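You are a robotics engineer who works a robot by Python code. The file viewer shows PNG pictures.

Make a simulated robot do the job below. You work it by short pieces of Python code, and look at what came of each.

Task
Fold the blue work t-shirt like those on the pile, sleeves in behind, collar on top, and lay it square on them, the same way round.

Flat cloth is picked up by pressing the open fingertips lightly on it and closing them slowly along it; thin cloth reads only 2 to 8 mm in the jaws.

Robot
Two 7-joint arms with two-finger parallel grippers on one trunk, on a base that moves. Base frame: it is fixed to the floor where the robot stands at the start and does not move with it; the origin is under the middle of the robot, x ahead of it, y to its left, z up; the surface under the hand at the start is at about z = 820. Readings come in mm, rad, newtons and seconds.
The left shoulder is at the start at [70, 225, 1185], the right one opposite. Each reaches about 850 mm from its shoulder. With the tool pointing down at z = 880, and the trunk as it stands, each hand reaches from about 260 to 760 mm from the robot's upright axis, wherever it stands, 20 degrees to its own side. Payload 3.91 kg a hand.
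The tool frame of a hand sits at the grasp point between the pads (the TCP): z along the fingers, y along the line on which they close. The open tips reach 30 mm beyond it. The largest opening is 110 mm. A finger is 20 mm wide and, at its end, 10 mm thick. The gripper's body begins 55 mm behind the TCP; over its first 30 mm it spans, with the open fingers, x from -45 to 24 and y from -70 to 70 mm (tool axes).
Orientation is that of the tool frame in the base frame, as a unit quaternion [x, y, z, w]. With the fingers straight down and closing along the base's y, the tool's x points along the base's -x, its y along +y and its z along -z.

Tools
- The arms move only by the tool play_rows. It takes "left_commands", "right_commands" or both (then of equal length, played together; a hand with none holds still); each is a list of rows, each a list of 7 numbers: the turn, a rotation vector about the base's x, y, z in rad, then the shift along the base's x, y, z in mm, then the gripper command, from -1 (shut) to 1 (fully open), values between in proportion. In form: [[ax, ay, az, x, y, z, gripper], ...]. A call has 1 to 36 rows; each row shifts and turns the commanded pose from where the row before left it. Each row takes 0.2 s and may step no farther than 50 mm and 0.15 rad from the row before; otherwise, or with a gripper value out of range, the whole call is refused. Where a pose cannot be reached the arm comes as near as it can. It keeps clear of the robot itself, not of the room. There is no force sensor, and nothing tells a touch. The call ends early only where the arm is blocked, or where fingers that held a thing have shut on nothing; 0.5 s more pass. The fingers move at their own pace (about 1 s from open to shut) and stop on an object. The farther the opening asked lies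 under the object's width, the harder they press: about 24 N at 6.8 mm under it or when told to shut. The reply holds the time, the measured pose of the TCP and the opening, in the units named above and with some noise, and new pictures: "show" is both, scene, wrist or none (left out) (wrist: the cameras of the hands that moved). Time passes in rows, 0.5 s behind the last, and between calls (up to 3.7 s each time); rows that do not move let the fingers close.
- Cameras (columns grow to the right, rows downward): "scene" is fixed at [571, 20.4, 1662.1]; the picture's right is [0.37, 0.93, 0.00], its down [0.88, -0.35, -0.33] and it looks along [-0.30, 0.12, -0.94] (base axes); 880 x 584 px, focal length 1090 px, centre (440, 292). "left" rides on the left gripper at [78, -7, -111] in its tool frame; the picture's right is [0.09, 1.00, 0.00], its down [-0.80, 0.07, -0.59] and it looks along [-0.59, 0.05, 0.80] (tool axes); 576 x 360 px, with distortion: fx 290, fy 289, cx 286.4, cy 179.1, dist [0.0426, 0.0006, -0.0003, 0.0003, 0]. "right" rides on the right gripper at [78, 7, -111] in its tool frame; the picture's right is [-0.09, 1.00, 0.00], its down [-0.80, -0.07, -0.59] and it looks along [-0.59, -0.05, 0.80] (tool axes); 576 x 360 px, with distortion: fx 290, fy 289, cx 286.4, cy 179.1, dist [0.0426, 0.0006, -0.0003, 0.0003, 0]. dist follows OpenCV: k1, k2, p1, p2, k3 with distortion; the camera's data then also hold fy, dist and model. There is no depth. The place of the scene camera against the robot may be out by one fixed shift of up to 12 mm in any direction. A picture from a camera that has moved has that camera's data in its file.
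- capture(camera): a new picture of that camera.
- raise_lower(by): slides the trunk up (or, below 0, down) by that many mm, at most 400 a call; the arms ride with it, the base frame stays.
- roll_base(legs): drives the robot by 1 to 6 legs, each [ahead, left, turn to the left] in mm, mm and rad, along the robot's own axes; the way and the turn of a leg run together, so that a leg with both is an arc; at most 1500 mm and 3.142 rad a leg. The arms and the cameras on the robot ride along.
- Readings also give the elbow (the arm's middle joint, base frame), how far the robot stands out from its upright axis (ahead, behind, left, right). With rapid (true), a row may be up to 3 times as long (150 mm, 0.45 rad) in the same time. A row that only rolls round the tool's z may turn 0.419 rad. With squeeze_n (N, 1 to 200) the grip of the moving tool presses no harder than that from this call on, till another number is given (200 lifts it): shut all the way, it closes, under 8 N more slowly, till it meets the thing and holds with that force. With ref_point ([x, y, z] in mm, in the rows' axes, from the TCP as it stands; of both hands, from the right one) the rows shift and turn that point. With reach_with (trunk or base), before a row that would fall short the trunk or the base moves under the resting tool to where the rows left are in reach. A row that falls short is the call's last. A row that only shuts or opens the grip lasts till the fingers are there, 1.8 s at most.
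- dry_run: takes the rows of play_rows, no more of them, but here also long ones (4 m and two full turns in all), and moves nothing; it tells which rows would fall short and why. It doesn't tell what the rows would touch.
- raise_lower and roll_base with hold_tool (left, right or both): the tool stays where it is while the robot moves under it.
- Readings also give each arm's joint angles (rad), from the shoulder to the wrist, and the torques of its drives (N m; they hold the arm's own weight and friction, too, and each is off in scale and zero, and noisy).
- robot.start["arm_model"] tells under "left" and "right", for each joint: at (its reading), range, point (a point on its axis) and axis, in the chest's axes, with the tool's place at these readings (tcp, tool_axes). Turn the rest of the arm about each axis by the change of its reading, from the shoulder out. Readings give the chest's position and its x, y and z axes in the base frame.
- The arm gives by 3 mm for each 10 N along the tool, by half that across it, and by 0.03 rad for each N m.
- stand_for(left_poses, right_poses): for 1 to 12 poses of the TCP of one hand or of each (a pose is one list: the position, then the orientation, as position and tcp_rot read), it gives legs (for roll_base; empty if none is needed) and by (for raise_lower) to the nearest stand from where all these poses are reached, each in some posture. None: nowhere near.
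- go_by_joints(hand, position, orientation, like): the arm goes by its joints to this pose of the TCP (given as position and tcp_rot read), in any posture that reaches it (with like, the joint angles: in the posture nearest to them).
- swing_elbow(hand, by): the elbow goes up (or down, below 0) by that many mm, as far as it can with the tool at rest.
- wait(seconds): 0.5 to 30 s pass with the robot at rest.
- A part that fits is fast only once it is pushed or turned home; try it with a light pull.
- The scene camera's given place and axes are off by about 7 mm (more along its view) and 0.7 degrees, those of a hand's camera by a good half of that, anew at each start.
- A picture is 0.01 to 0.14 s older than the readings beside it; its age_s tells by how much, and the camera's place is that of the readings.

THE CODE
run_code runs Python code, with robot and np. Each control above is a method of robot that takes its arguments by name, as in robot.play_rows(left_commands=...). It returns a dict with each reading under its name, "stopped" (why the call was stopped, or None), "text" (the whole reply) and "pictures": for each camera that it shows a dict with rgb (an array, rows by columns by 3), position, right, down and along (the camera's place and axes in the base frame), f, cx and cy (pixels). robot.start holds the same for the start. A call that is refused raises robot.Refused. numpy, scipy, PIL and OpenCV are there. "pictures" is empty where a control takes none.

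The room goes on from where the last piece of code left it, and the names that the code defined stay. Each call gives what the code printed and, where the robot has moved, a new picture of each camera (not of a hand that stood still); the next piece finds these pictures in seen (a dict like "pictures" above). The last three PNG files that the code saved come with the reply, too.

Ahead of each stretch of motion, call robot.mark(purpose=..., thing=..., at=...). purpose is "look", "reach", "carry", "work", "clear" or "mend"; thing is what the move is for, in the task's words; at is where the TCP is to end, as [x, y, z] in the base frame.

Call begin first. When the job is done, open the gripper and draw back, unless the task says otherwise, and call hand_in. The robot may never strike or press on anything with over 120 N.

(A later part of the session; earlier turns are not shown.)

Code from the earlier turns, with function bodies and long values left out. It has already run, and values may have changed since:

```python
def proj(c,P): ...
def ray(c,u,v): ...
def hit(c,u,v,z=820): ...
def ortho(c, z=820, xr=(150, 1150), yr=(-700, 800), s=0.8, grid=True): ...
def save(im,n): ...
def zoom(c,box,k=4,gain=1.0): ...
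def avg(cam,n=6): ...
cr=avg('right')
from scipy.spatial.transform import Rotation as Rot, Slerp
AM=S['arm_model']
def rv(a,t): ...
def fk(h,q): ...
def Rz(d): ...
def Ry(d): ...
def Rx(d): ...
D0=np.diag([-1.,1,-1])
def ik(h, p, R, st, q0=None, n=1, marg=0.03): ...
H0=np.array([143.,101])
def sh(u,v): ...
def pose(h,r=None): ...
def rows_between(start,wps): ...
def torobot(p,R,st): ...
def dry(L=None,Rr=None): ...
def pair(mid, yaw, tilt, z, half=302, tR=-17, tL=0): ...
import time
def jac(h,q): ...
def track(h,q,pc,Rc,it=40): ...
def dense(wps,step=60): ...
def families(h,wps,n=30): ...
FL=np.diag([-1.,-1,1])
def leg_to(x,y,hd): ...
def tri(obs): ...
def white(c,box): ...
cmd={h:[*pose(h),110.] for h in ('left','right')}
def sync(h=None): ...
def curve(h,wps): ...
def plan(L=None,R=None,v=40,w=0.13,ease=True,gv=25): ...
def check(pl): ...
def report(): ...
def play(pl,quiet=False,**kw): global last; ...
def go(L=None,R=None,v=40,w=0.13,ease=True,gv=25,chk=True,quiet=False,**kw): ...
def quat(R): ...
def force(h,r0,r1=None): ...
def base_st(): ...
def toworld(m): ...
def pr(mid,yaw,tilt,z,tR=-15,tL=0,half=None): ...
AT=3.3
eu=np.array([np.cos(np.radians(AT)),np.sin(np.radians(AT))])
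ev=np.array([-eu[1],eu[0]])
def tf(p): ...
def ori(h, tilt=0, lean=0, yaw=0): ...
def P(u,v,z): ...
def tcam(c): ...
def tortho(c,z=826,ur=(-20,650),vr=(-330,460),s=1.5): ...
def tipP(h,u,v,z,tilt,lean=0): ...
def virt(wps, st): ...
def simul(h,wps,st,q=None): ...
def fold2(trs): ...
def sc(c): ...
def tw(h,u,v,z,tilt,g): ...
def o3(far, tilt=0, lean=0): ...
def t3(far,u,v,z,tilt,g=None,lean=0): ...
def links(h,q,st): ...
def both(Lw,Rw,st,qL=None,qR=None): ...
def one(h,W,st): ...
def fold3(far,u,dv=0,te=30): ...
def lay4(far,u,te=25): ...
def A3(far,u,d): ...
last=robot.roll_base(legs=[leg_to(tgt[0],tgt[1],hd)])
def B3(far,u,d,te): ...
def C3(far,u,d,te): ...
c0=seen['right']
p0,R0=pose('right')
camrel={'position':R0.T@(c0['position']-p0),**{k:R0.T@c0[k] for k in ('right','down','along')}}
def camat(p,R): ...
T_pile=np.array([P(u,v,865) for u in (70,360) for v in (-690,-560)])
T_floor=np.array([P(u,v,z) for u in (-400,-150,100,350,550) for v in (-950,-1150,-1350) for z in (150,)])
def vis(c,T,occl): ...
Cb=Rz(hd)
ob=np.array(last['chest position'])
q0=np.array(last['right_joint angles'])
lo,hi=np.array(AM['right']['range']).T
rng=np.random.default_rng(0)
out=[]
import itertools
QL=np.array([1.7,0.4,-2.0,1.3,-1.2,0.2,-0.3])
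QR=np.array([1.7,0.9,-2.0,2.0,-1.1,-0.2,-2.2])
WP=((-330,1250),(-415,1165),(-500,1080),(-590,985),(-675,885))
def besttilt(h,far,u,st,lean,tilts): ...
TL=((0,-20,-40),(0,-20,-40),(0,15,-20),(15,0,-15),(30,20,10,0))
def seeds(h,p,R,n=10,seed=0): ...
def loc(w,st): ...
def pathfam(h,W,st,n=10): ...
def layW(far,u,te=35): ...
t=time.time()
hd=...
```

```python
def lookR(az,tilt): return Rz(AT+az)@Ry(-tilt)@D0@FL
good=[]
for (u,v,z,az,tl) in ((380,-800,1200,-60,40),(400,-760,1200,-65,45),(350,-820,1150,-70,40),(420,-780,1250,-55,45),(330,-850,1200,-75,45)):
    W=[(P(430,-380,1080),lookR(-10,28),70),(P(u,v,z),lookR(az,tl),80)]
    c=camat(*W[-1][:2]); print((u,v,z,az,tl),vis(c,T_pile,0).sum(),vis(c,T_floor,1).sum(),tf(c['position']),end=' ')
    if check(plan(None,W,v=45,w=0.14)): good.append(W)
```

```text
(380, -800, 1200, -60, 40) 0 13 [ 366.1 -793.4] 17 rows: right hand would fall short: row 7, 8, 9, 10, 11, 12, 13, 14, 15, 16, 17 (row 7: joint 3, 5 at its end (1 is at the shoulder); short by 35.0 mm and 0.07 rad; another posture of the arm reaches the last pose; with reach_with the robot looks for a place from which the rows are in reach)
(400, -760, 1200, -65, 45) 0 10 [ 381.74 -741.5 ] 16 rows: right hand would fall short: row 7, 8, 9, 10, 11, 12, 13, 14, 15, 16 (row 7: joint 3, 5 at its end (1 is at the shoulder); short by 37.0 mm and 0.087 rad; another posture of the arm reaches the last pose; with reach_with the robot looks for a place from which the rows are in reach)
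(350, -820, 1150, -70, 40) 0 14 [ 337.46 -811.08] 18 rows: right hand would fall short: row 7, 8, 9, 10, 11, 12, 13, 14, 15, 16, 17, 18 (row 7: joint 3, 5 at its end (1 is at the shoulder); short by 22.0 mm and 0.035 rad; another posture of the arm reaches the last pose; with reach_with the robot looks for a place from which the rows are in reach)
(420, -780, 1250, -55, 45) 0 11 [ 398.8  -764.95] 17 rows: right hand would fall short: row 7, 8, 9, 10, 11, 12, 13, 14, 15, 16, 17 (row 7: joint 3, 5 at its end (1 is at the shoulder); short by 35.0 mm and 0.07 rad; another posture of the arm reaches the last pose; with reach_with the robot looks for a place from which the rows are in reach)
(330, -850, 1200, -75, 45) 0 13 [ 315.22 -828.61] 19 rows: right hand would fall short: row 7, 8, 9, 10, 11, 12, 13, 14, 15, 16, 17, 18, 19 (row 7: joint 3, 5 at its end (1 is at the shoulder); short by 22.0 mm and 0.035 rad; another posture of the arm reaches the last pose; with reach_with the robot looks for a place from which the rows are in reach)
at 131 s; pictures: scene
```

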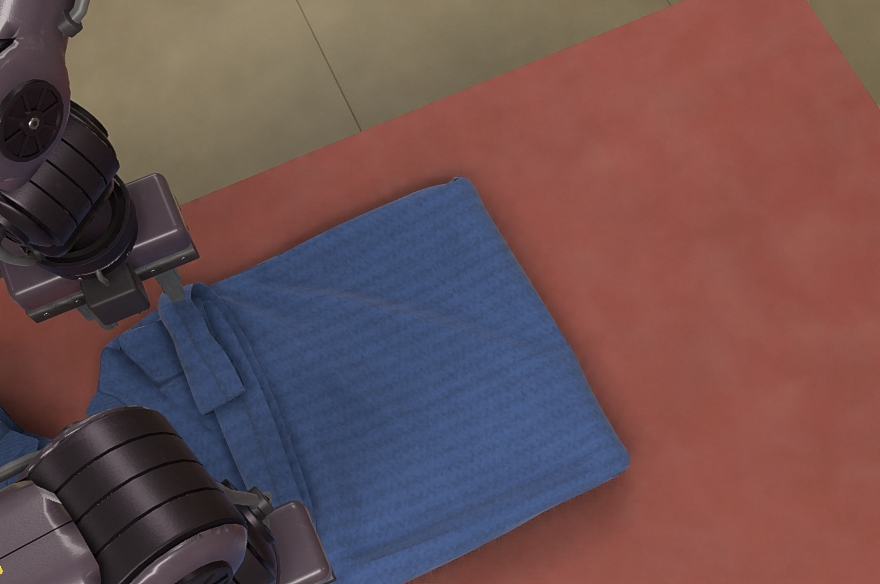

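```python
stn=(*base_st(),last['chest position'][2])
for (u,v,z,az,tl) in ((380,-800,1200,-60,40),(400,-740,1200,-65,45),(350,-820,1150,-70,40),(330,-850,1200,-75,45),(420,-720,1180,-60,40)):
    w=(P(u,v,z),lookR(az,tl)); S_=seeds('right',*loc(w,stn),24)
    S_.sort(key=lambda q:np.abs(q-q0).max())
    for q in S_[:1]:
        tr=[links('right',q0+(q-q0)*s,stn) for s in np.linspace(0,1,11)]
        c=camat(*w)
        print((u,v,z,az,tl),q,'min z',np.round([k[:,2].min() for k in tr]),'max u',round(max(tf(k[-1])[0] for k in tr)),vis(c,T_pile,0).sum(),vis(c,T_floor,1).sum())
```

```text
(380, -800, 1200, -60, 40) [ 2.72 -0.12  1.54  2.28  0.14  0.33  0.55] min z [ 990. 1154. 1239. 1239. 1239. 1239. 1239. 1239. 1239. 1239. 1238.] max u 364 0 13
(400, -740, 1200, -65, 45) [ 1.66 -0.06  1.03  2.26  1.16  0.19  1.18] min z [ 990. 1097. 1239. 1239. 1239. 1239. 1239. 1239. 1239. 1239. 1235.] max u 385 0 10
(350, -820, 1150, -70, 40) [1.74 0.23 1.15 2.29 1.13 0.04 1.02] min z [ 990. 1106. 1239. 1239. 1239. 1239. 1239. 1239. 1239. 1239. 1188.] max u 339 0 14
(330, -850, 1200, -75, 45) [1.76 0.29 1.01 2.26 1.12 0.09 1.  ] min z [ 990. 1102. 1239. 1239. 1239. 1239. 1239. 1239. 1239. 1239. 1235.] max u 321 0 13
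(420, -720, 1180, -60, 40) [ 0.57  2.57 -0.7   2.18 -1.47  0.06  0.37] min z [ 990.  976.  968.  965.  968.  981. 1006. 1043. 1093. 1153. 1217.] max u 419 0 10
at 131 s; pictures: none, as the robot has not moved
```

```python
T_floor=np.array([P(u,v,150) for u in (-400,-150,100,350,550) for v in (-1000,-1150,-1350)])
T_pile=np.array([P(u,v,865) for u in (70,215,360) for v in (-690,)])
def score(q):
    a,b,pts=fk('right',q); p=Cb@a+ob; R=Cb@b; uvp=tf(p)
    if p[2]<1020 or uvp[1]<-860 or uvp[0]>520: return -99,
    c=camat(p,R); n1=vis(c,T_pile,0).sum(); n2=vis(c,T_floor,1).sum()
    zs=min((Cb@(lambda r:r[0]+30*r[1][:,2])(fk('right',q0+(q-q0)*s))+ob)[2] for s in (0.25,0.5,0.75))
    return n1*1.3+n2-1.0*np.linalg.norm(q-q0)-max(0,925-zs)*0.2,n1,n2,zs,p,R
best=[]
for sd in range(4):
    rng=np.random.default_rng(sd); q=np.array([0.53,2.26,-1.07,1.86,-1.37,0.11,0.41])+[0,0,0,0,0,0,(0,-1,1,-2)[sd]]; s=score(q)
    for k in range(2500):
        qn=np.clip(q+rng.normal(0,rng.choice([0.04,0.12,0.3]),7),lo+0.06,hi-0.06); sn=score(qn)
        if sn[0]>s[0]: q,s=qn,sn
    best.append((s,q)); print(np.round(s[:4],1),q,tf(s[4]),s[4][2],tf(camat(s[4],s[5])['position']))
```

```text
[  8.9   1.   10.  925.8] [ 1.1   2.47 -0.85  2.12 -1.41  0.03 -0.22] [ 454.11 -695.29] 1180.0943011526545 [ 442.36 -725.33]
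[  9.4   1.   11.  923.6] [ 1.    2.48 -0.81  1.85 -1.41  0.54 -0.86] [ 444.39 -683.52] 1204.3769911449388 [ 483.11 -724.3 ]
[ 14.6   3.   12.  942.3] [ 1.89 -0.34 -1.56  2.02 -1.28  0.64  0.02] [-149.43 -318.6 ] 1024.0111825099384 [-150.56 -201.54]
[  9.3   1.   11.  921.5] [ 1.35  2.51 -1.19  2.06 -1.41 -0.06 -0.51] [ 429.71 -755.45] 1098.5181642332354 [ 438.09 -785.41]
at 131 s; pictures: none, as the robot has not moved
```

```python
s,qlook=best[1]
robot.mark(purpose='look',thing='the far end of the pile and the floor at the end of the table, before driving there',at=[float(v) for v in s[4]])
go(None,[t3(1,345,-240,985,0,66)],v=40)
last=robot.go_by_joints(hand='right',position=[float(x) for x in s[4]],orientation=quat(s[5]),like=[float(x) for x in qlook]); sync(); report()
```

```text
4 rows: every row is in reach
left [248.8 -88.8 934.8] err [ 0.  -0.5  0.1] rot 0.003 w 40.3 q [ 1.87  0.08 -1.97  1.92 -1.13  0.15  2.51] tq [13.61  1.99  7.67 -1.94 -0.1   0.36  0.16]
right [ 500.4 -118.9 1014.9] err [-0.84 -0.16 -0.1 ] rot 0.011 w 66.3 q [ 2.12  0.83 -2.16  1.84 -1.31  0.3   0.24] tq [15.67 -3.52  7.54 -2.34 -0.11  0.09 -0.03]
t 131.9 stopped None chest [14.9, -347.7, 1238.1] base [13.5, -357.2, 0.93]
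left [248.8 -89.1 935. ] err [0. 0. 0.] rot 0.000 w 40.3 q [ 1.87  0.08 -1.97  1.91 -1.12  0.15  2.5 ] tq [13.36  1.26  7.4  -1.88  0.03  0.21  0.09]
right [ 626.4 -556.5 1204.7] err [0. 0. 0.] rot 0.000 w 66.3 q [ 0.99  2.49 -0.81  1.85 -1.39  0.56 -0.85] tq [-3.    8.01  7.71 -3.88  0.55  0.06 -0.06]
t 135.7 stopped None chest [14.3, -350.4, 1238.4] base [13.5, -357.1, 0.93]
at 136 s; pictures: scene, right
```

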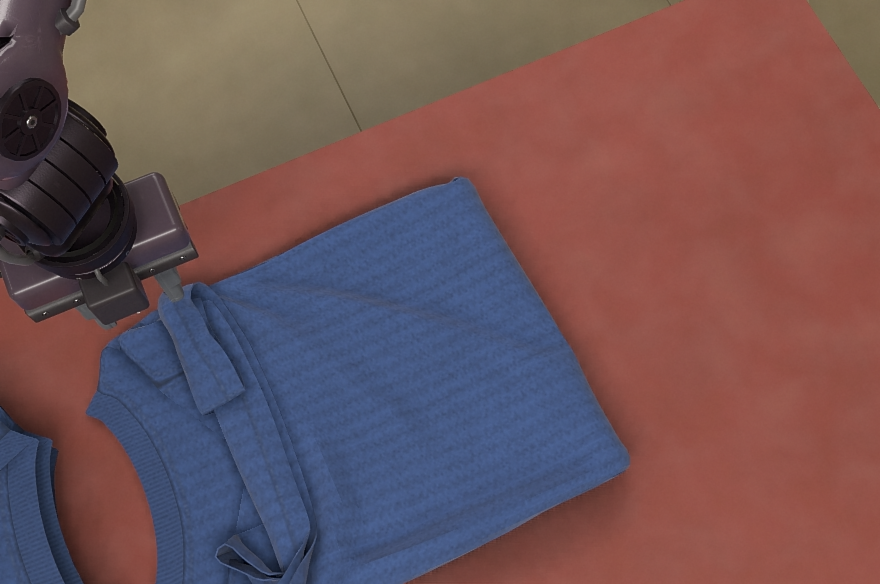

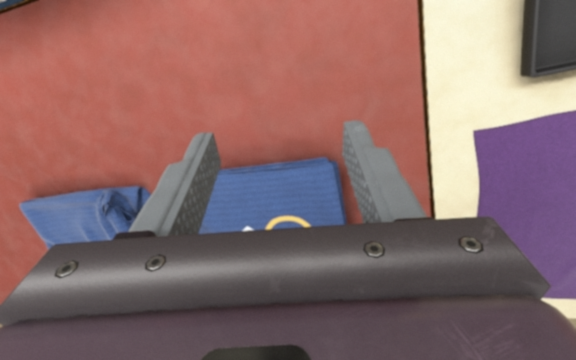

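```python
clook=avg('right',4)
save(tortho(clook,821,(-200,800),(-1500,200),0.7),'a.png')
save(tortho(clook,862,(150,450),(-780,-300),2.5),'b.png')
print(tf(hit(clook,570,315,821)),tf(hit(clook,560,297,821)))
p,e=tri([(clook,328,159),(cr,6,203)]);print(tf(p),p[2],e)
p,e=tri([(clook,246,226.5),(cr,67,142)]);print(tf(p),p[2],e)
```

```text
[   -4.03 -1012.76] [  33.96 -997.8 ]
[ 348.24 -660.27] 881.3953342998618 [array([3. , 3.5]), array([5.3, 1.9])]
[ 244.89 -486.86] 888.4053914760447 [array([1.2, 1.4]), array([2.7, 1.4])]
at 136 s; pictures: a.png, b.png
```

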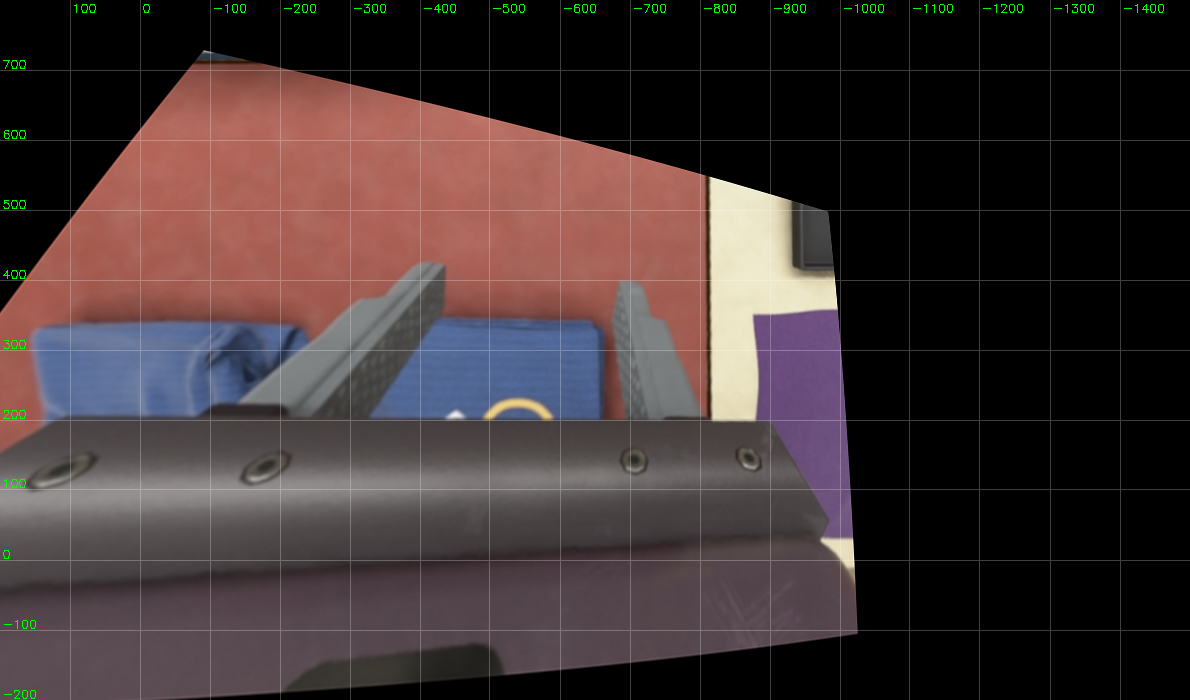

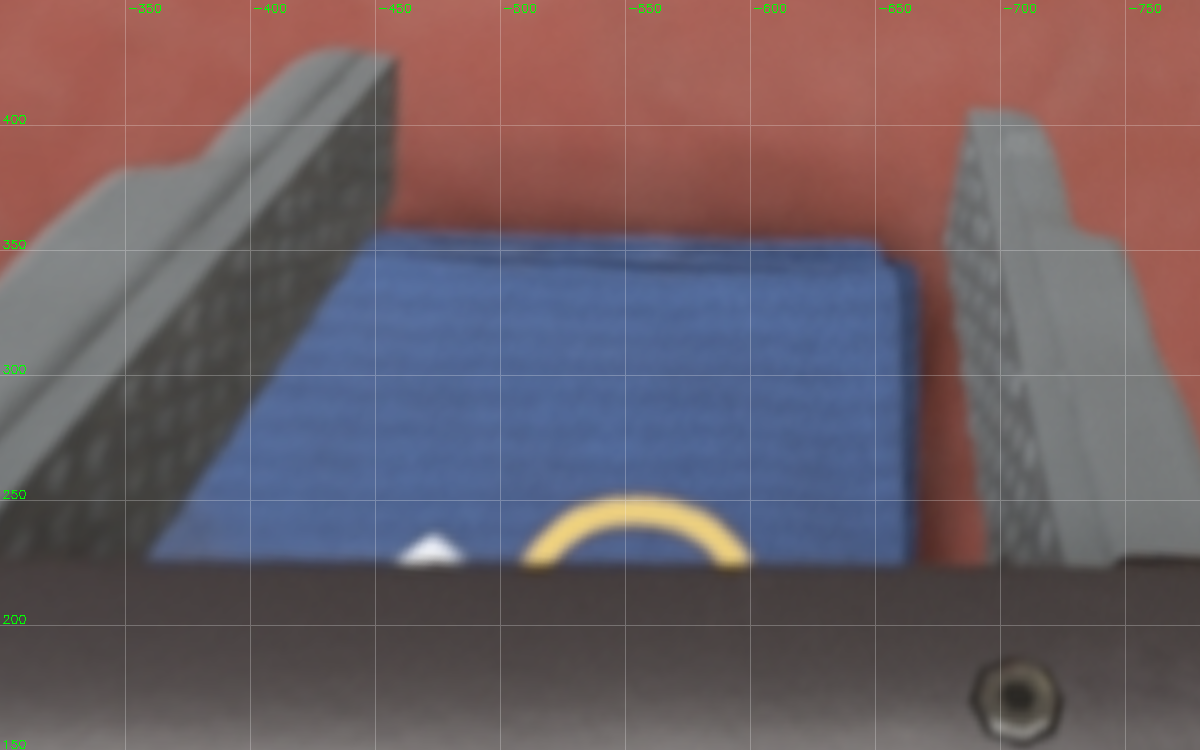

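```python
QL=np.array([1.7,0.4,-2.0,1.3,-1.2,0.2,-0.3]); QR=np.array([1.7,0.9,-2.0,2.0,-1.1,-0.2,0.2])
WP=((-335,1250),(-415,1170),(-495,1085),(-570,1000),(-640,905))
TL=((0,-20,-40),(0,-20),(0,15,-20),(15,0),(35,25,15,5))
t=time.time()
for hd,vb,ub,cz in itertools.product((-20,-32,-45),(-470,-420,-370),(-155,-210),(1280,1380)):
    st=(*sh(ub,vb),AT+hd,cz); a=besttilt('left',1,312,st,0,TL)
    if len(a)==5 and all(isinstance(x,list) for x in a):
        b=besttilt('right',1,112,st,0,TL); print(hd,vb,ub,cz,'L',a,'R',b)
print(time.time()-t)
```

```text
-20 -470 -155 1380 L [[0, -20, -40], [0, -20], [0, 15, -20], [15, 0], [15, 5]] R [[0], [0], [0, 15], [15, 0], [35, 25, 15, 5]]
-20 -470 -210 1280 L [[-20, -40], [0, -20], [0, 15, -20], [15, 0], [15, 5]] R [[0], [0], [0, 15, -20], [15, 0], [35, 25, 15, 5]]
-20 -470 -210 1380 L [[0, -20, -40], [0, -20], [0, 15, -20], [15, 0], [5]] R [16, [0], [0, 15], [15, 0], [35, 25, 15, 5]]
-20 -420 -155 1280 L [[0, -20, -40], [0, -20], [0, 15, -20], [15, 0], [5]] R [[0], [0, -20], [0, 15, -20], [15, 0], [35, 25, 15, 5]]
-20 -420 -155 1380 L [[0, -20, -40], [0, -20], [0, 15, -20], [15, 0], [5]] R [[0], [0], [0, 15, -20], [15, 0], [35, 25, 15, 5]]
-20 -420 -210 1280 L [[0, -20, -40], [0, -20], [0, 15, -20], [15, 0], [5]] R [[0], [0], [0, 15, -20], [15, 0], [35, 25, 15, 5]]
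-32 -370 -155 1380 L [[0, -40], [0, -20], [0, 15, -20], [15, 0], [5]] R [[0], [0], [0, 15, -20], [15, 0], [35, 25, 15, 5]]
-32 -370 -210 1380 L [[0, -20, -40], [0, -20], [0, 15, -20], [15, 0], [5]] R [[0], [0], [0, 15, -20], [15, 0], [35, 25, 15, 5]]
8.37540054321289
at 136 s; pictures: none, as the robot has not moved
```

```python
cl3=avg('left',4); cs3=sc(robot.capture(camera='scene')['pictures']['scene'])
for z in (875,885):
    print(z,'cr',[tf(hit(cr,*px,z)) for px in ((162,50.7),(197,149),(41,102),(67,142),(38,117))],'scene',tf(hit(cs3,38.7,439.5,z)))
im=[tortho(c,880,(40,400),(-700,-260),2.2) for c in (cr,clook,cl3)]
save(im[0],'a.png'); save(im[1],'b.png'); save(im[2],'c.png')
```

```text
875 cr [array([ 141.82, -306.3 ]), array([ 287.27, -310.48]), array([ 184.46, -498.61]), array([ 247.92, -501.57]), array([ 204.58, -517.19])] scene [ 149.08 -304.47]
885 cr [array([ 140.17, -302.01]), array([ 281.98, -306.09]), array([ 181.75, -489.51]), array([ 243.61, -492.4 ]), array([ 201.35, -507.63])] scene [ 152.47 -301.94]
at 136 s; pictures: a.png, b.png, c.png
```

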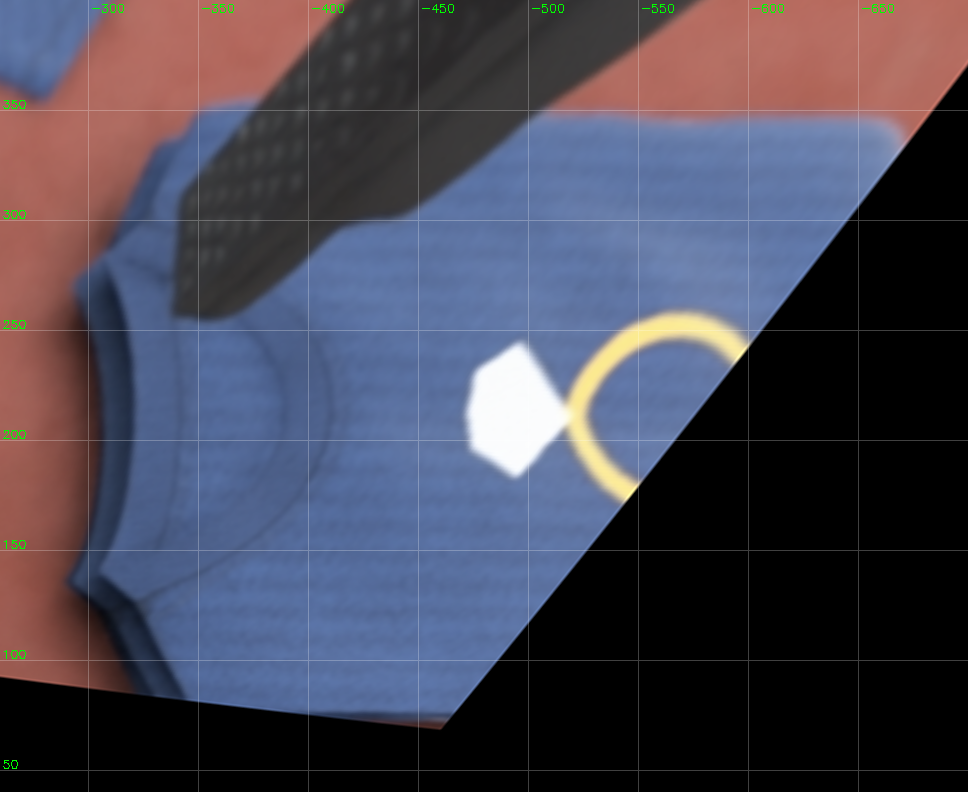

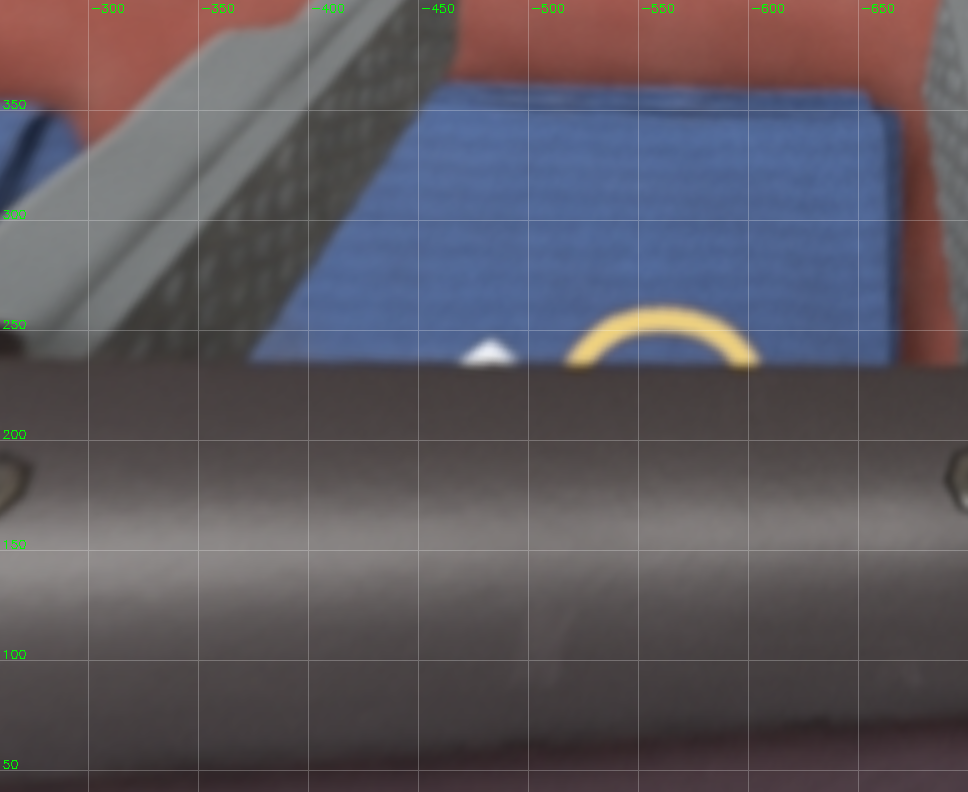

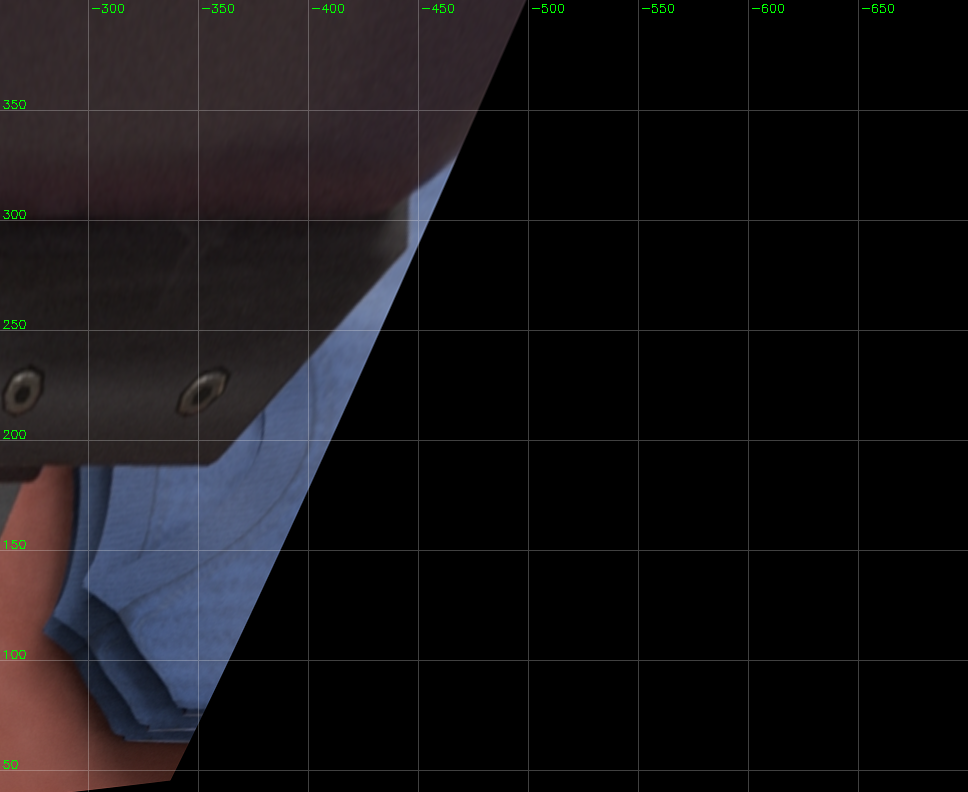

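```python
def pickW(u,v): return [t3(1,u,v,832,0),t3(1,u,v-15,832,0),t3(1,u,v-20,950,0),t3(1,u,v-20,1100,0)]
t=time.time()
for hd,vb,ub,cz in itertools.product((-20,),(-60,-20,20,70,120),(-160,-190),(1230,1280)):
    st=(*sh(ub,vb),AT+hd,cz); r=both(pickW(319,79),pickW(97,61),st,QL.copy(),QR.copy()); print(hd,vb,ub,cz,r)
WP=((-335,1262),(-415,1180),(-495,1095),(-570,1008),(-640,912))
for hd,vb,ub,cz in itertools.product((-20,-25),(-470,-445),(-160,-190),(1340,1400)):
    st=(*sh(ub,vb),AT+hd,cz)
    r=both([t3(1,323,v,z,tl) for (v,z),tl in zip(WP,(0,0,5,10,15))],[t3(1,101,v,z,tl) for (v,z),tl in zip(WP,(0,0,5,12,20))],st,QL.copy(),QR.copy()); print('lay',hd,vb,ub,cz,r)
```

```text
-20 -60 -160 1230 (19,)
-20 -60 -160 1280 (13, np.float64(0.0), 143, 217, 1115)
-20 -60 -190 1230 (19,)
-20 -60 -190 1280 (14, np.float64(0.0), 159, 237, 1114)
-20 -20 -160 1230 (0, np.float64(0.0), 162, 207, 1126)
-20 -20 -160 1280 (0, np.float64(0.0), 170, 219, 1124)
-20 -20 -190 1230 (0, np.float64(0.0), 175, 228, 1126)
-20 -20 -190 1280 (0, np.float64(0.0), 182, 242, 1125)
-20 20 -160 1230 (0, np.float64(0.08), 182, 209, 1127)
-20 20 -160 1280 (0, np.float64(0.09), 197, 218, 1125)
-20 20 -190 1230 (0, np.float64(0.08), 178, 233, 1127)
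-20 20 -190 1280 (0, np.float64(0.09), 192, 245, 1126)
-20 70 -160 1230 (0, np.float64(0.22), 184, 212, 1127)
-20 70 -160 1280 (0, np.float64(0.22), 195, 222, 1125)
-20 70 -190 1230 (0, np.float64(0.21), 179, 240, 1127)
-20 70 -190 1280 (0, np.float64(0.21), 193, 250, 1126)
-20 120 -160 1230 (0, np.float64(0.24), 183, 225, 1127)
-20 120 -160 1280 (0, np.float64(0.24), 193, 234, 1125)
-20 120 -190 1230 (0, np.float64(0.23), 179, 251, 1126)
-20 120 -190 1280 (0, np.float64(0.23), 192, 261, 1126)
lay -20 -470 -160 1340 (0, np.float64(0.0), 124, 171, 1188)
lay -20 -470 -160 1400 (0, np.float64(0.0), 123, 172, 1187)
lay -20 -470 -190 1340 (0, np.float64(0.0), 141, 177, 1183)
lay -20 -470 -190 1400 (11, np.float64(0.0), 145, 190, 1185)
lay -20 -445 -160 1340 (3, np.float64(0.0), 139, 181, 1189)
lay -20 -445 -160 1400 (14, np.float64(0.0), 138, 199, 1187)
lay -20 -445 -190 1340 (11, np.float64(0.0), 145, 194, 1183)
lay -20 -445 -190 1400 (19,)
lay -25 -470 -160 1340 (25,)
lay -25 -470 -160 1400 (15, np.float64(0.0), 111, 148, 1188)
lay -25 -470 -190 1340 (22,)
lay -25 -470 -190 1400 (29,)
lay -25 -445 -160 1340 (2, np.float64(0.0), 121, 169, 1188)
lay -25 -445 -160 1400 (0, np.float64(0.0), 121, 182, 1188)
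lay -25 -445 -190 1340 (2, np.float64(0.0), 139, 177, 1184)
lay -25 -445 -190 1400 (7, np.float64(0.0), 140, 174, 1182)
at 136 s; pictures: none, as the robot has not moved
```

```python
ST4=(*sh(-200,50),AT-20,last['chest position'][2])
a=virt([t3(1,319,79,940,0)],ST4)[0]; b=virt([t3(1,97,61,940,0)],ST4)[0]; print(tf(a[0]),tf(b[0]))
qa=track('left',QL.copy(),*loc(t3(1,319,79,940,0),ST4),60)[1]; qb=track('right',QR.copy(),*loc(t3(1,97,61,940,0),ST4),60)[1]; print(qa,qb)
sync()
print(Rot.from_matrix(a[1]@cmd['left'][1].T).as_rotvec())
ok=check(plan([(*a,46)],None,v=40,w=0.145))
qn=np.array(last['right_joint angles'])
tr=[links('right',qn+(qb-qn)*s_,stn) for s_ in np.linspace(0,1,11)]; KL=links('left',qa,stn)
print(np.round([k[:,2].min() for k in tr]),np.round([np.linalg.norm(k[:,None]-KL[None],axis=2).min() for k in tr]))
```

```text
[-5.27 47.69] [ -64.34 -167.06]
[ 2.03  0.69 -2.21  1.82 -1.17  0.26 -0.15] [ 2.   -0.21 -1.86  1.88 -1.09  0.29  0.18]
[ 0.    0.   -1.92]
15 rows: every row is in reach
[1239. 1185. 1137. 1110. 1101. 1102. 1106. 1103. 1089. 1061. 1021.] [450. 450. 450. 450. 450. 420. 315. 228. 183. 178. 214.]
at 136 s; pictures: scene
```

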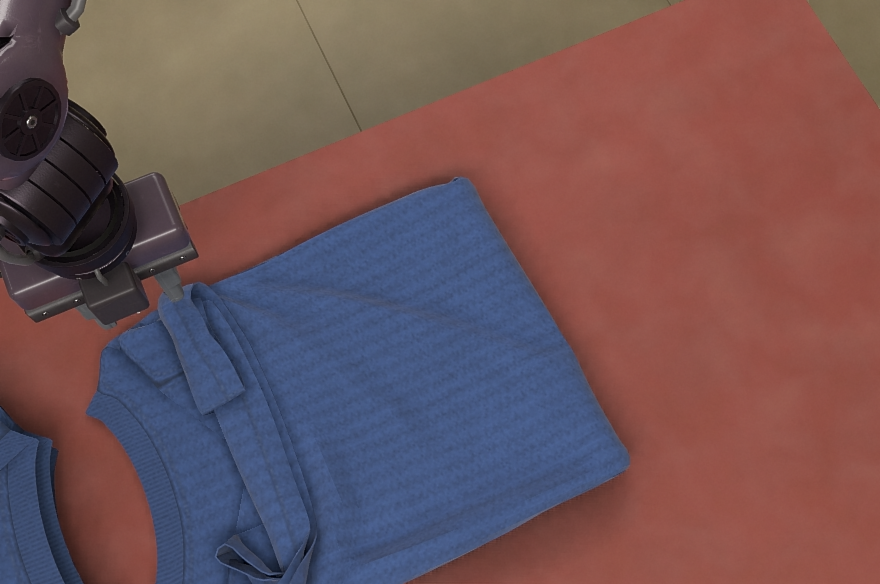

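```python
robot.mark(purpose='reach',thing='folded blue t-shirt: both corners of its fold',at=[float(v) for v in P(319,79,862)])
if go([(*a,46)],None,v=40,w=0.145,chk=False,quiet=True):
    last=robot.go_by_joints(hand='right',position=[float(x) for x in b[0]],orientation=quat(b[1]),like=[float(x) for x in qb]); print(last['stopped'])
    if not last['stopped']:
        last=robot.roll_base(legs=[leg_to(*ST4[:3])]); sync(); report()
        print(tf(cmd['left'][0]),tf(cmd['right'][0]),tf(base_st()[:2]))
```

```text
None
left [447.9 212.1 970.1] err [0. 0. 0.] rot 0.000 w 46.3 q [ 2.04  0.69 -2.21  1.85 -1.16  0.25 -0.11] tq [14.4  -1.3   7.41 -3.19  0.05  0.18  0.05]
right [225.8 179.7 970.5] err [0. 0. 0.] rot 0.000 w 66.3 q [ 1.98 -0.18 -1.83  1.92 -1.11  0.26  0.19] tq [11.59  3.68  6.61 -2.32 -0.08  0.09 -0.08]
t 149.0 stopped None chest [-59.8, 156.6, 1239.6] base [-63.7, 160.0, -0.291]
[310.79  93.36] [87.19 73.8 ] [-202.96   70.8 ]
at 149 s; pictures: scene, right, left
```

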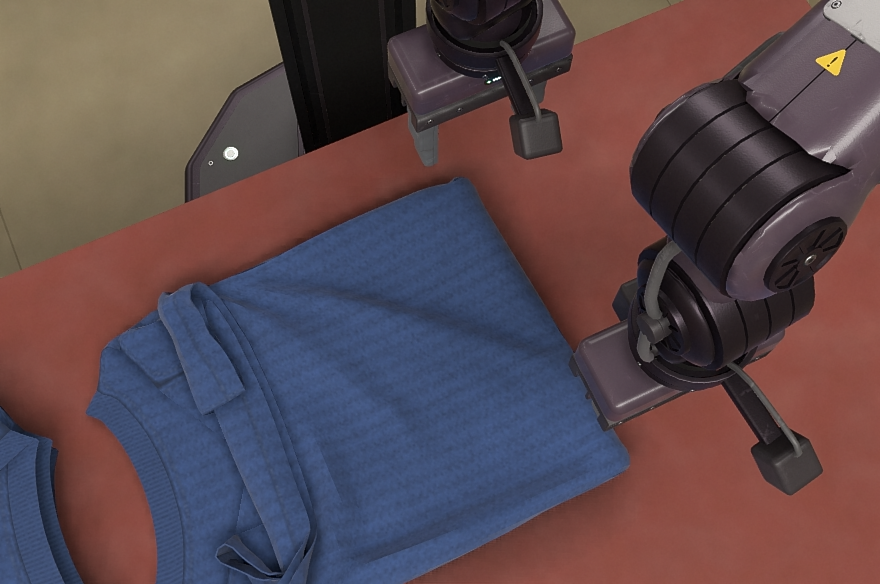

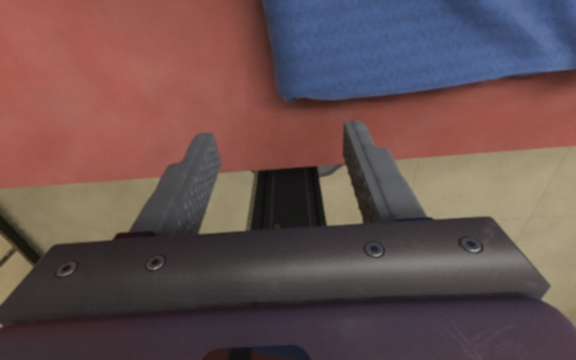

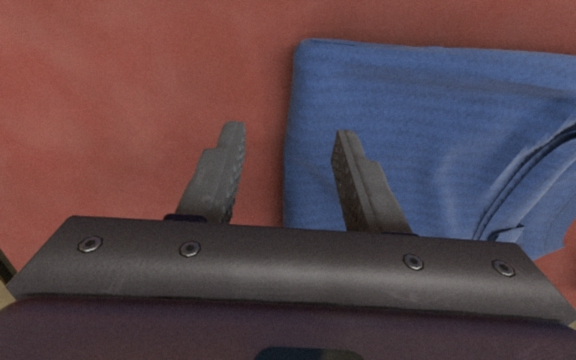

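```python
save(np.hstack([tortho(seen['left'],836,(40,380),(-40,130),3),tortho(seen['right'],836,(40,380),(-40,130),3),tortho(sc(seen['scene']),836,(40,380),(-40,130),3)]),'a.png')
def layW2(u,tls,lean=0): return [t3(1,u,v,z,tl,None,lean) for (v,z),tl in zip(WP,tls)]
for hd,vb,ub,cz in ((-20,-470,-200,1380),(-20,-480,-230,1340),(-15,-500,-220,1380),(-10,-520,-220,1380),(-15,-500,-260,1340),(-20,-450,-190,1340),(-5,-520,-230,1340)):
    st=(*sh(ub,vb),AT+hd,cz); print(hd,vb,ub,cz,end=' ')
    check(plan(virt(layW2(323,(0,0,4,8,12)),st),virt(layW2(101,(0,0,5,12,20)),st)))
```

```text
-20 -470 -200 1380 19 rows: right hand would fall short: row 4, 5, 6 (row 4: the arm would meet the robot's body; short by 36.0 mm and 0.0 rad; another posture of the arm reaches the last pose; with reach_with the robot looks for a place from which the rows are in reach)
-20 -480 -230 1340 20 rows: right hand would fall short: row 4, 5, 6, 7 (row 4: the arm would meet the robot's body; short by 29.0 mm and 0.0 rad; another posture of the arm reaches the last pose; with reach_with the robot looks for a place from which the rows are in reach)
-15 -500 -220 1380 19 rows: left hand would fall short: row 19 (row 19: the arm would meet the robot's body; short by 14.0 mm and 0.0 rad; the last pose is in reach with the trunk moved by -250.0 mm; with reach_with the robot looks for a place from which the rows are in reach)
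right hand would fall short: row 4, 5, 6 (row 4: the arm would meet the robot's body; short by 37.0 mm and 0.017 rad; another posture of the arm reaches the last pose; with reach_with the robot looks for a place from which the rows are in reach)
-10 -520 -220 1380 19 rows: left hand would fall short: row 18, 19 (row 18: the arm would meet the robot's body; short by 11.0 mm and 0.0 rad; no clear posture reaches the last pose from here; it does with the base 0.0 mm ahead and -100.0 to the left; it does with the tool turned by [-0.262, 0.035, 0.0] rad about the base axes; with reach_with the robot looks for a place from which the rows are in reach)
right hand would fall short: row 4, 5, 6 (row 4: the arm would meet the robot's body; short by 35.0 mm and 0.017 rad; another posture of the arm reaches the last pose; with reach_with the robot looks for a place from which the rows are in reach)
-15 -500 -260 1340 20 rows: left hand would fall short: row 19, 20 (row 19: the arm would meet the robot's body; short by 13.0 mm and 0.0 rad; no clear posture reaches the last pose from here; it does with the base 100.0 mm ahead and 0.0 to the left; it does with the tool turned by [-0.192, -0.175, -0.035] rad about the base axes; with reach_with the robot looks for a place from which the rows are in reach)
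right hand would fall short: row 4, 5, 6, 7 (row 4: the arm would meet the robot's body; short by 26.0 mm and 0.0 rad; another posture of the arm reaches the last pose; with reach_with the robot looks for a place from which the rows are in reach)
-20 -450 -190 1340 20 rows: right hand would fall short: row 5, 6, 7 (row 5: the arm would meet the robot's body; short by 37.0 mm and 0.0 rad; another posture of the arm reaches the last pose; with reach_with the robot looks for a place from which the rows are in reach)
-5 -520 -230 1340 20 rows: left hand would fall short: row 18, 19, 20 (row 18: the arm would meet the robot's body; short by 13.0 mm and 0.0 rad; no clear posture reaches the last pose from here; it does with the base 71.0 mm ahead and -71.0 to the left; it does with the tool turned by [-0.436, -0.279, -0.07] rad about the base axes; with reach_with the robot looks for a place from which the rows are in reach)
right hand would fall short: row 5, 6, 7 (row 5: the arm would meet the robot's body; short by 38.0 mm and 0.035 rad; another posture of the arm reaches the last pose; with reach_with the robot looks for a place from which the rows are in reach)
at 149 s; pictures: scene, a.png
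```

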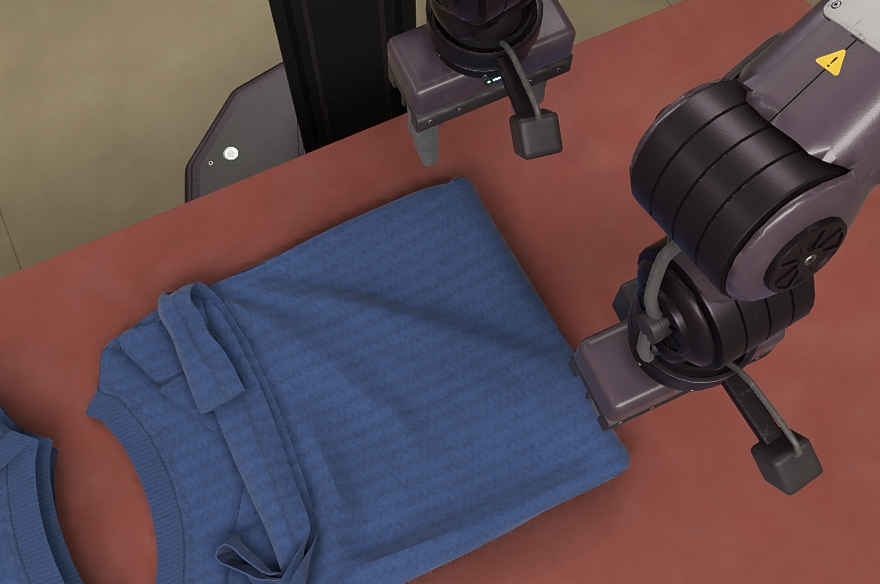

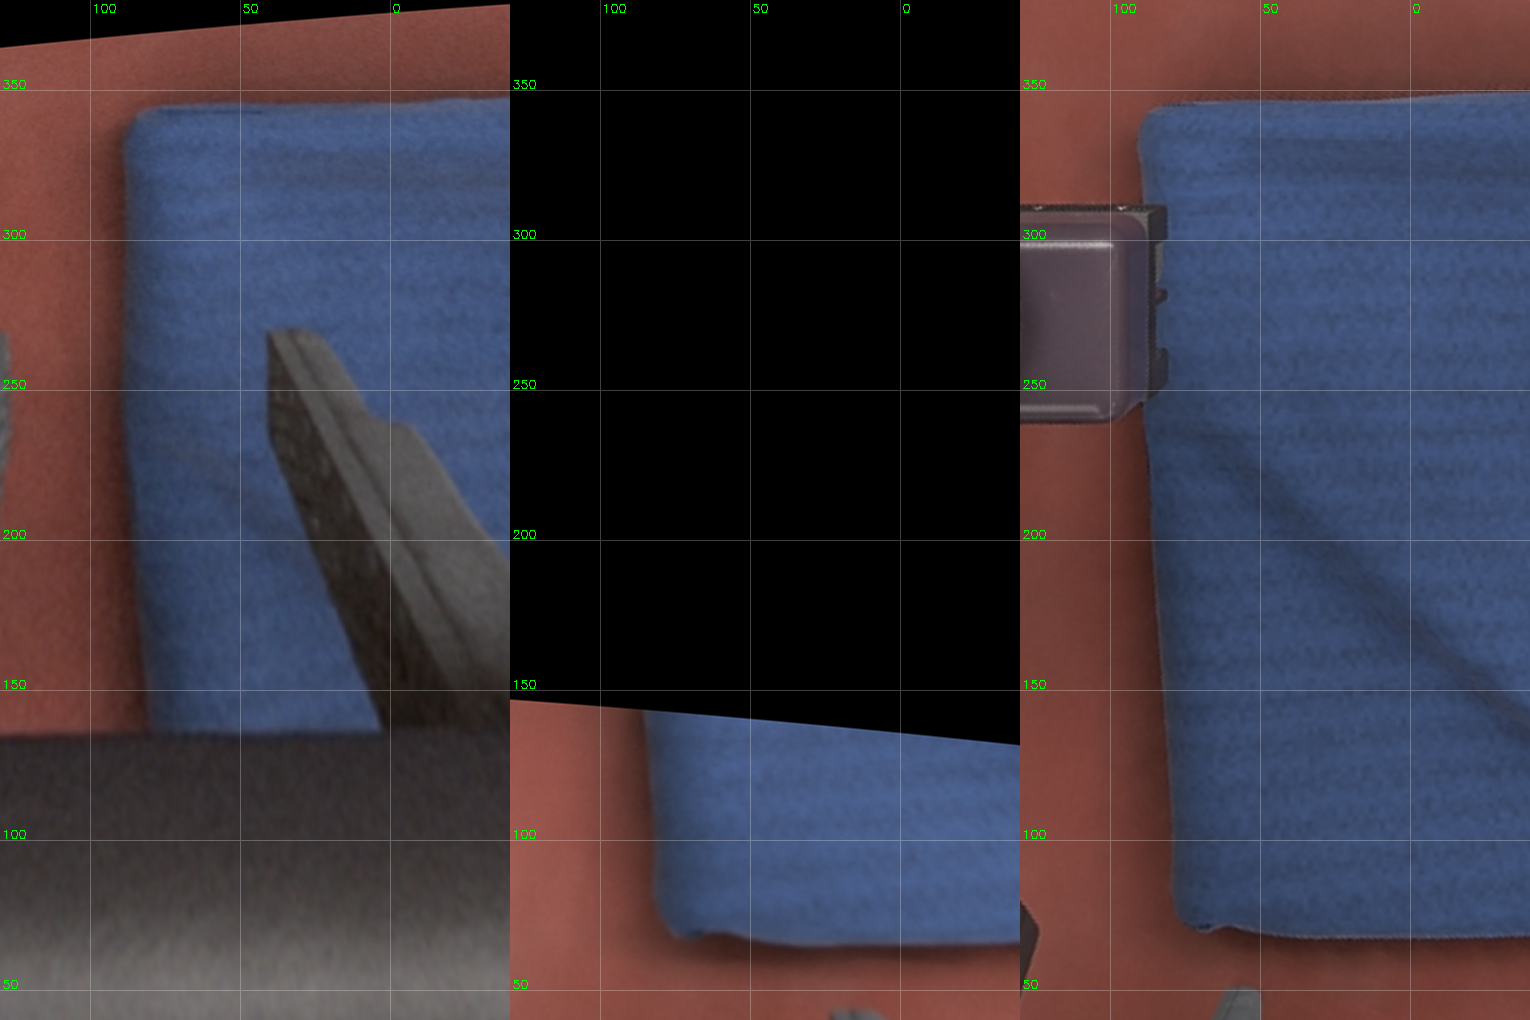

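```python
def chk2(L,R):
    pl=plan(L,R); kw={}
    for h,(rows,ps) in pl.items():
        idx=np.unique(np.linspace(0,len(ps)-1,min(36,len(ps))).round().astype(int))
        kw[h+'_commands']=rows_between(cmd[h][:2],[(ps[i][0],ps[i][1],0.) for i in idx])
    t=robot.dry_run(**kw)['text']; import re
    return len(ps),[l[:110] for l in t.split('\n')]
for hd,vb,ub,cz in ((-20,-470,-200,1380),(-20,-470,-200,1320),(-20,-490,-200,1380),(-25,-470,-200,1380),(-25,-490,-220,1340)):
  for tl,tr in (((15,15,15,15,15),(25,25,25,25,25)),((25,25,20,18,15),(38,35,30,25,25))):
    st=(*sh(ub,vb),AT+hd,cz); print(hd,vb,ub,cz,tl[0],tr[0],chk2(virt(layW2(321,tl),st),virt(layW2(103,tr),st)))
```

```text
-20 -470 -200 1380 15 25 (19, ["left hand would fall short: row 19 (row 19: the arm would meet the robot's body; short by 15.0 mm and 0.0 rad;"])
-20 -470 -200 1380 25 38 (19, ["left hand would fall short: row 19 (row 19: the arm would meet the robot's body; short by 4.0 mm and 0.0 rad; "])
-20 -470 -200 1320 15 25 (20, ['left hand would fall short: row 7 (row 7: joint 3, 5 at its end (1 is at the shoulder); short by 8.0 mm and 0.'])
-20 -470 -200 1320 25 38 (20, ['left hand would fall short: row 7, 8 (row 7: joint 3, 5 at its end (1 is at the shoulder); short by 23.0 mm an'])
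-20 -490 -200 1380 15 25 (19, ['every row is in reach'])
-20 -490 -200 1380 25 38 (20, ['left hand would fall short: row 7 (row 7: joint 3, 5 at its end (1 is at the shoulder); short by 11.0 mm and 0'])
-25 -470 -200 1380 15 25 (19, ['left hand would fall short: row 6, 7 (row 6: joint 3, 5 at its end (1 is at the shoulder); short by 6.0 mm and'])
-25 -470 -200 1380 25 38 (20, ['left hand would fall short: row 6, 7 (row 6: joint 3, 5 at its end (1 is at the shoulder); short by 6.0 mm and'])
-25 -490 -220 1340 15 25 (20, ['left hand would fall short: row 7, 8 (row 7: joint 3, 5 at its end (1 is at the shoulder); short by 38.0 mm an', "right hand would fall short: row 7 (row 7: the arm would meet the robot's body; short by 38.0 mm and 0.087 rad"])
-25 -490 -220 1340 25 38 (21, ['left hand would fall short: row 7, 8 (row 7: joint 3, 5 at its end (1 is at the shoulder); short by 38.0 mm an'])
at 149 s; pictures: scene
```

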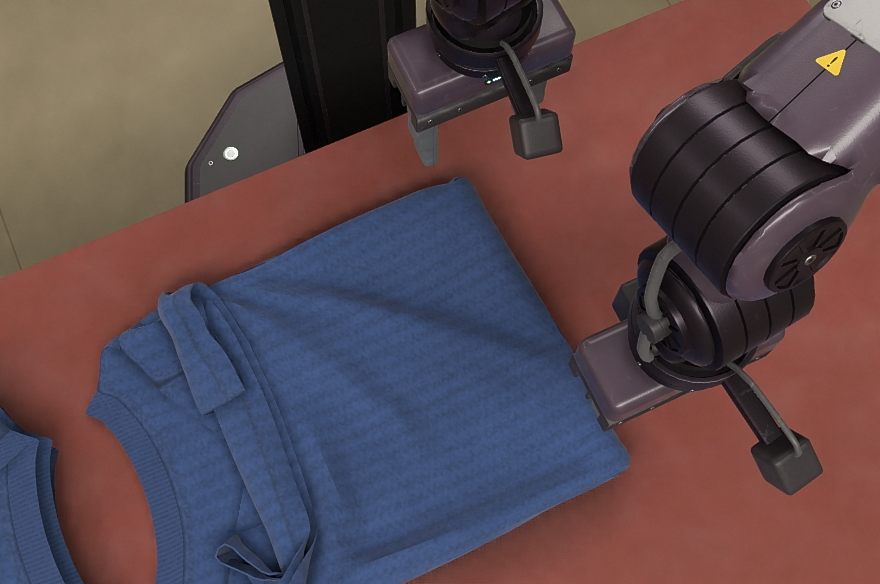

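```python
sync()
go([t3(1,319,79,858,0,46)],[t3(1,97,65,858,0,54)],v=24,quiet=True); rf=last; sync()
go([t3(1,319,79,829.5,0,46)],[t3(1,97,65,829.5,0,54)],v=7,chk=False)
print(force('left',rf),force('right',rf))
```

```text
5 rows: every row is in reach
left [457.5 198.  860.3] err [ 0.58 -0.23  0.8 ] rot 0.005 w 46.3 q [ 1.75  0.59 -2.21  1.66 -1.02  0.1  -0.17] tq [14.77 -0.28  6.58 -1.48 -0.05  0.23  0.12]
right [235.7 171.5 860.4] err [-0.4   0.02  0.9 ] rot 0.005 w 55.4 q [ 1.73 -0.25 -2.06  1.78 -1.02  0.04  0.09] tq [12.65  1.02  6.18 -0.39  0.    0.03  0.01]
t 152.7 stopped None chest [-58.9, 157.8, 1239.3] base [-63.6, 160.2, -0.291]
[ 2.21 -1.99 -0.28] [ 1.6  -0.56  1.93]
at 153 s; pictures: scene, right, left
```

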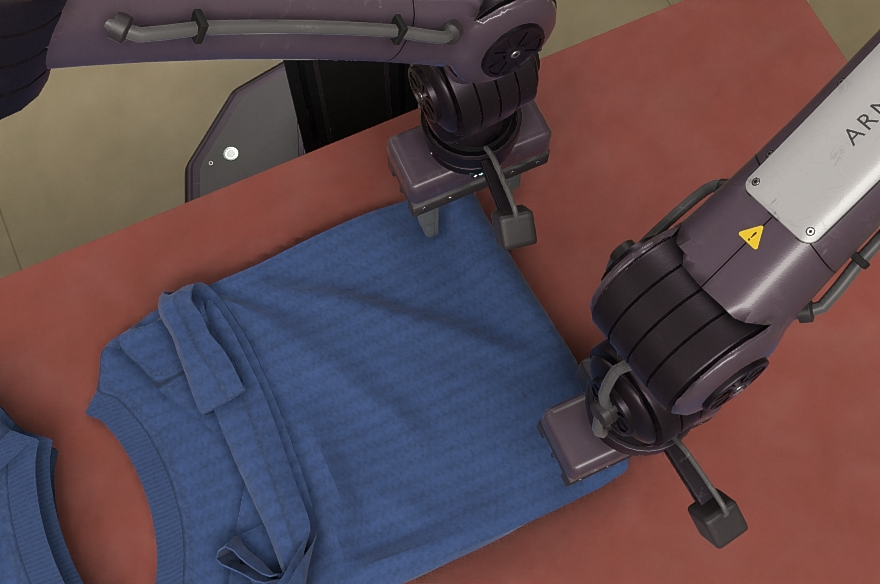

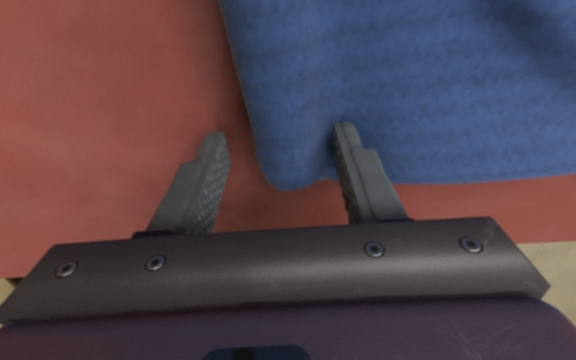

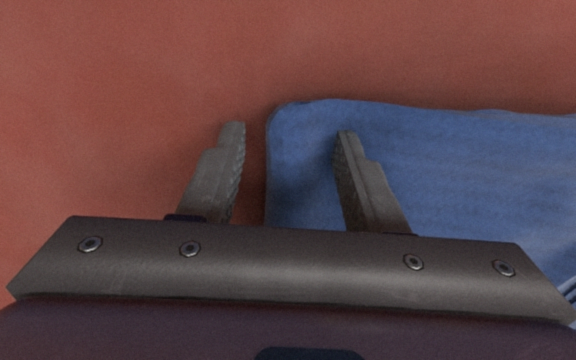

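```python
robot.mark(purpose='work',thing='folded blue t-shirt: pinch both corners of its fold',at=[float(v) for v in P(319,62,858)])
go([t3(1,319,76,828.5,0,40),t3(1,319,62,828.5,0,0)],[t3(1,97,61,828.5,0,47),t3(1,97,44,828.5,0,0)],gv=4.5,ease=False,chk=False)
print(force('left',rf),force('right',rf))
```

```text
left [459.  181.3 861.6] err [1.1  0.04 3.1 ] rot 0.002 w 8.3 q [ 1.74  0.54 -2.19  1.63 -1.03  0.11 -0.14] tq [12.72 -1.67  6.18 -1.49  0.28  0.47  0.16]
right [237.7 151.9 860.6] err [0.39 1.39 2.1 ] rot 0.008 w 8.6 q [ 1.74 -0.19 -2.08  1.83 -1.    0.02  0.07] tq [12.64  2.13  5.09  0.13 -0.38  0.12 -0.05]
t 155.9 stopped None chest [-59.5, 157.8, 1239.2] base [-63.6, 160.2, -0.291]
[1.36 0.9  6.1 ] [2.22 2.33 1.48]
at 156 s; pictures: scene, right, left
```

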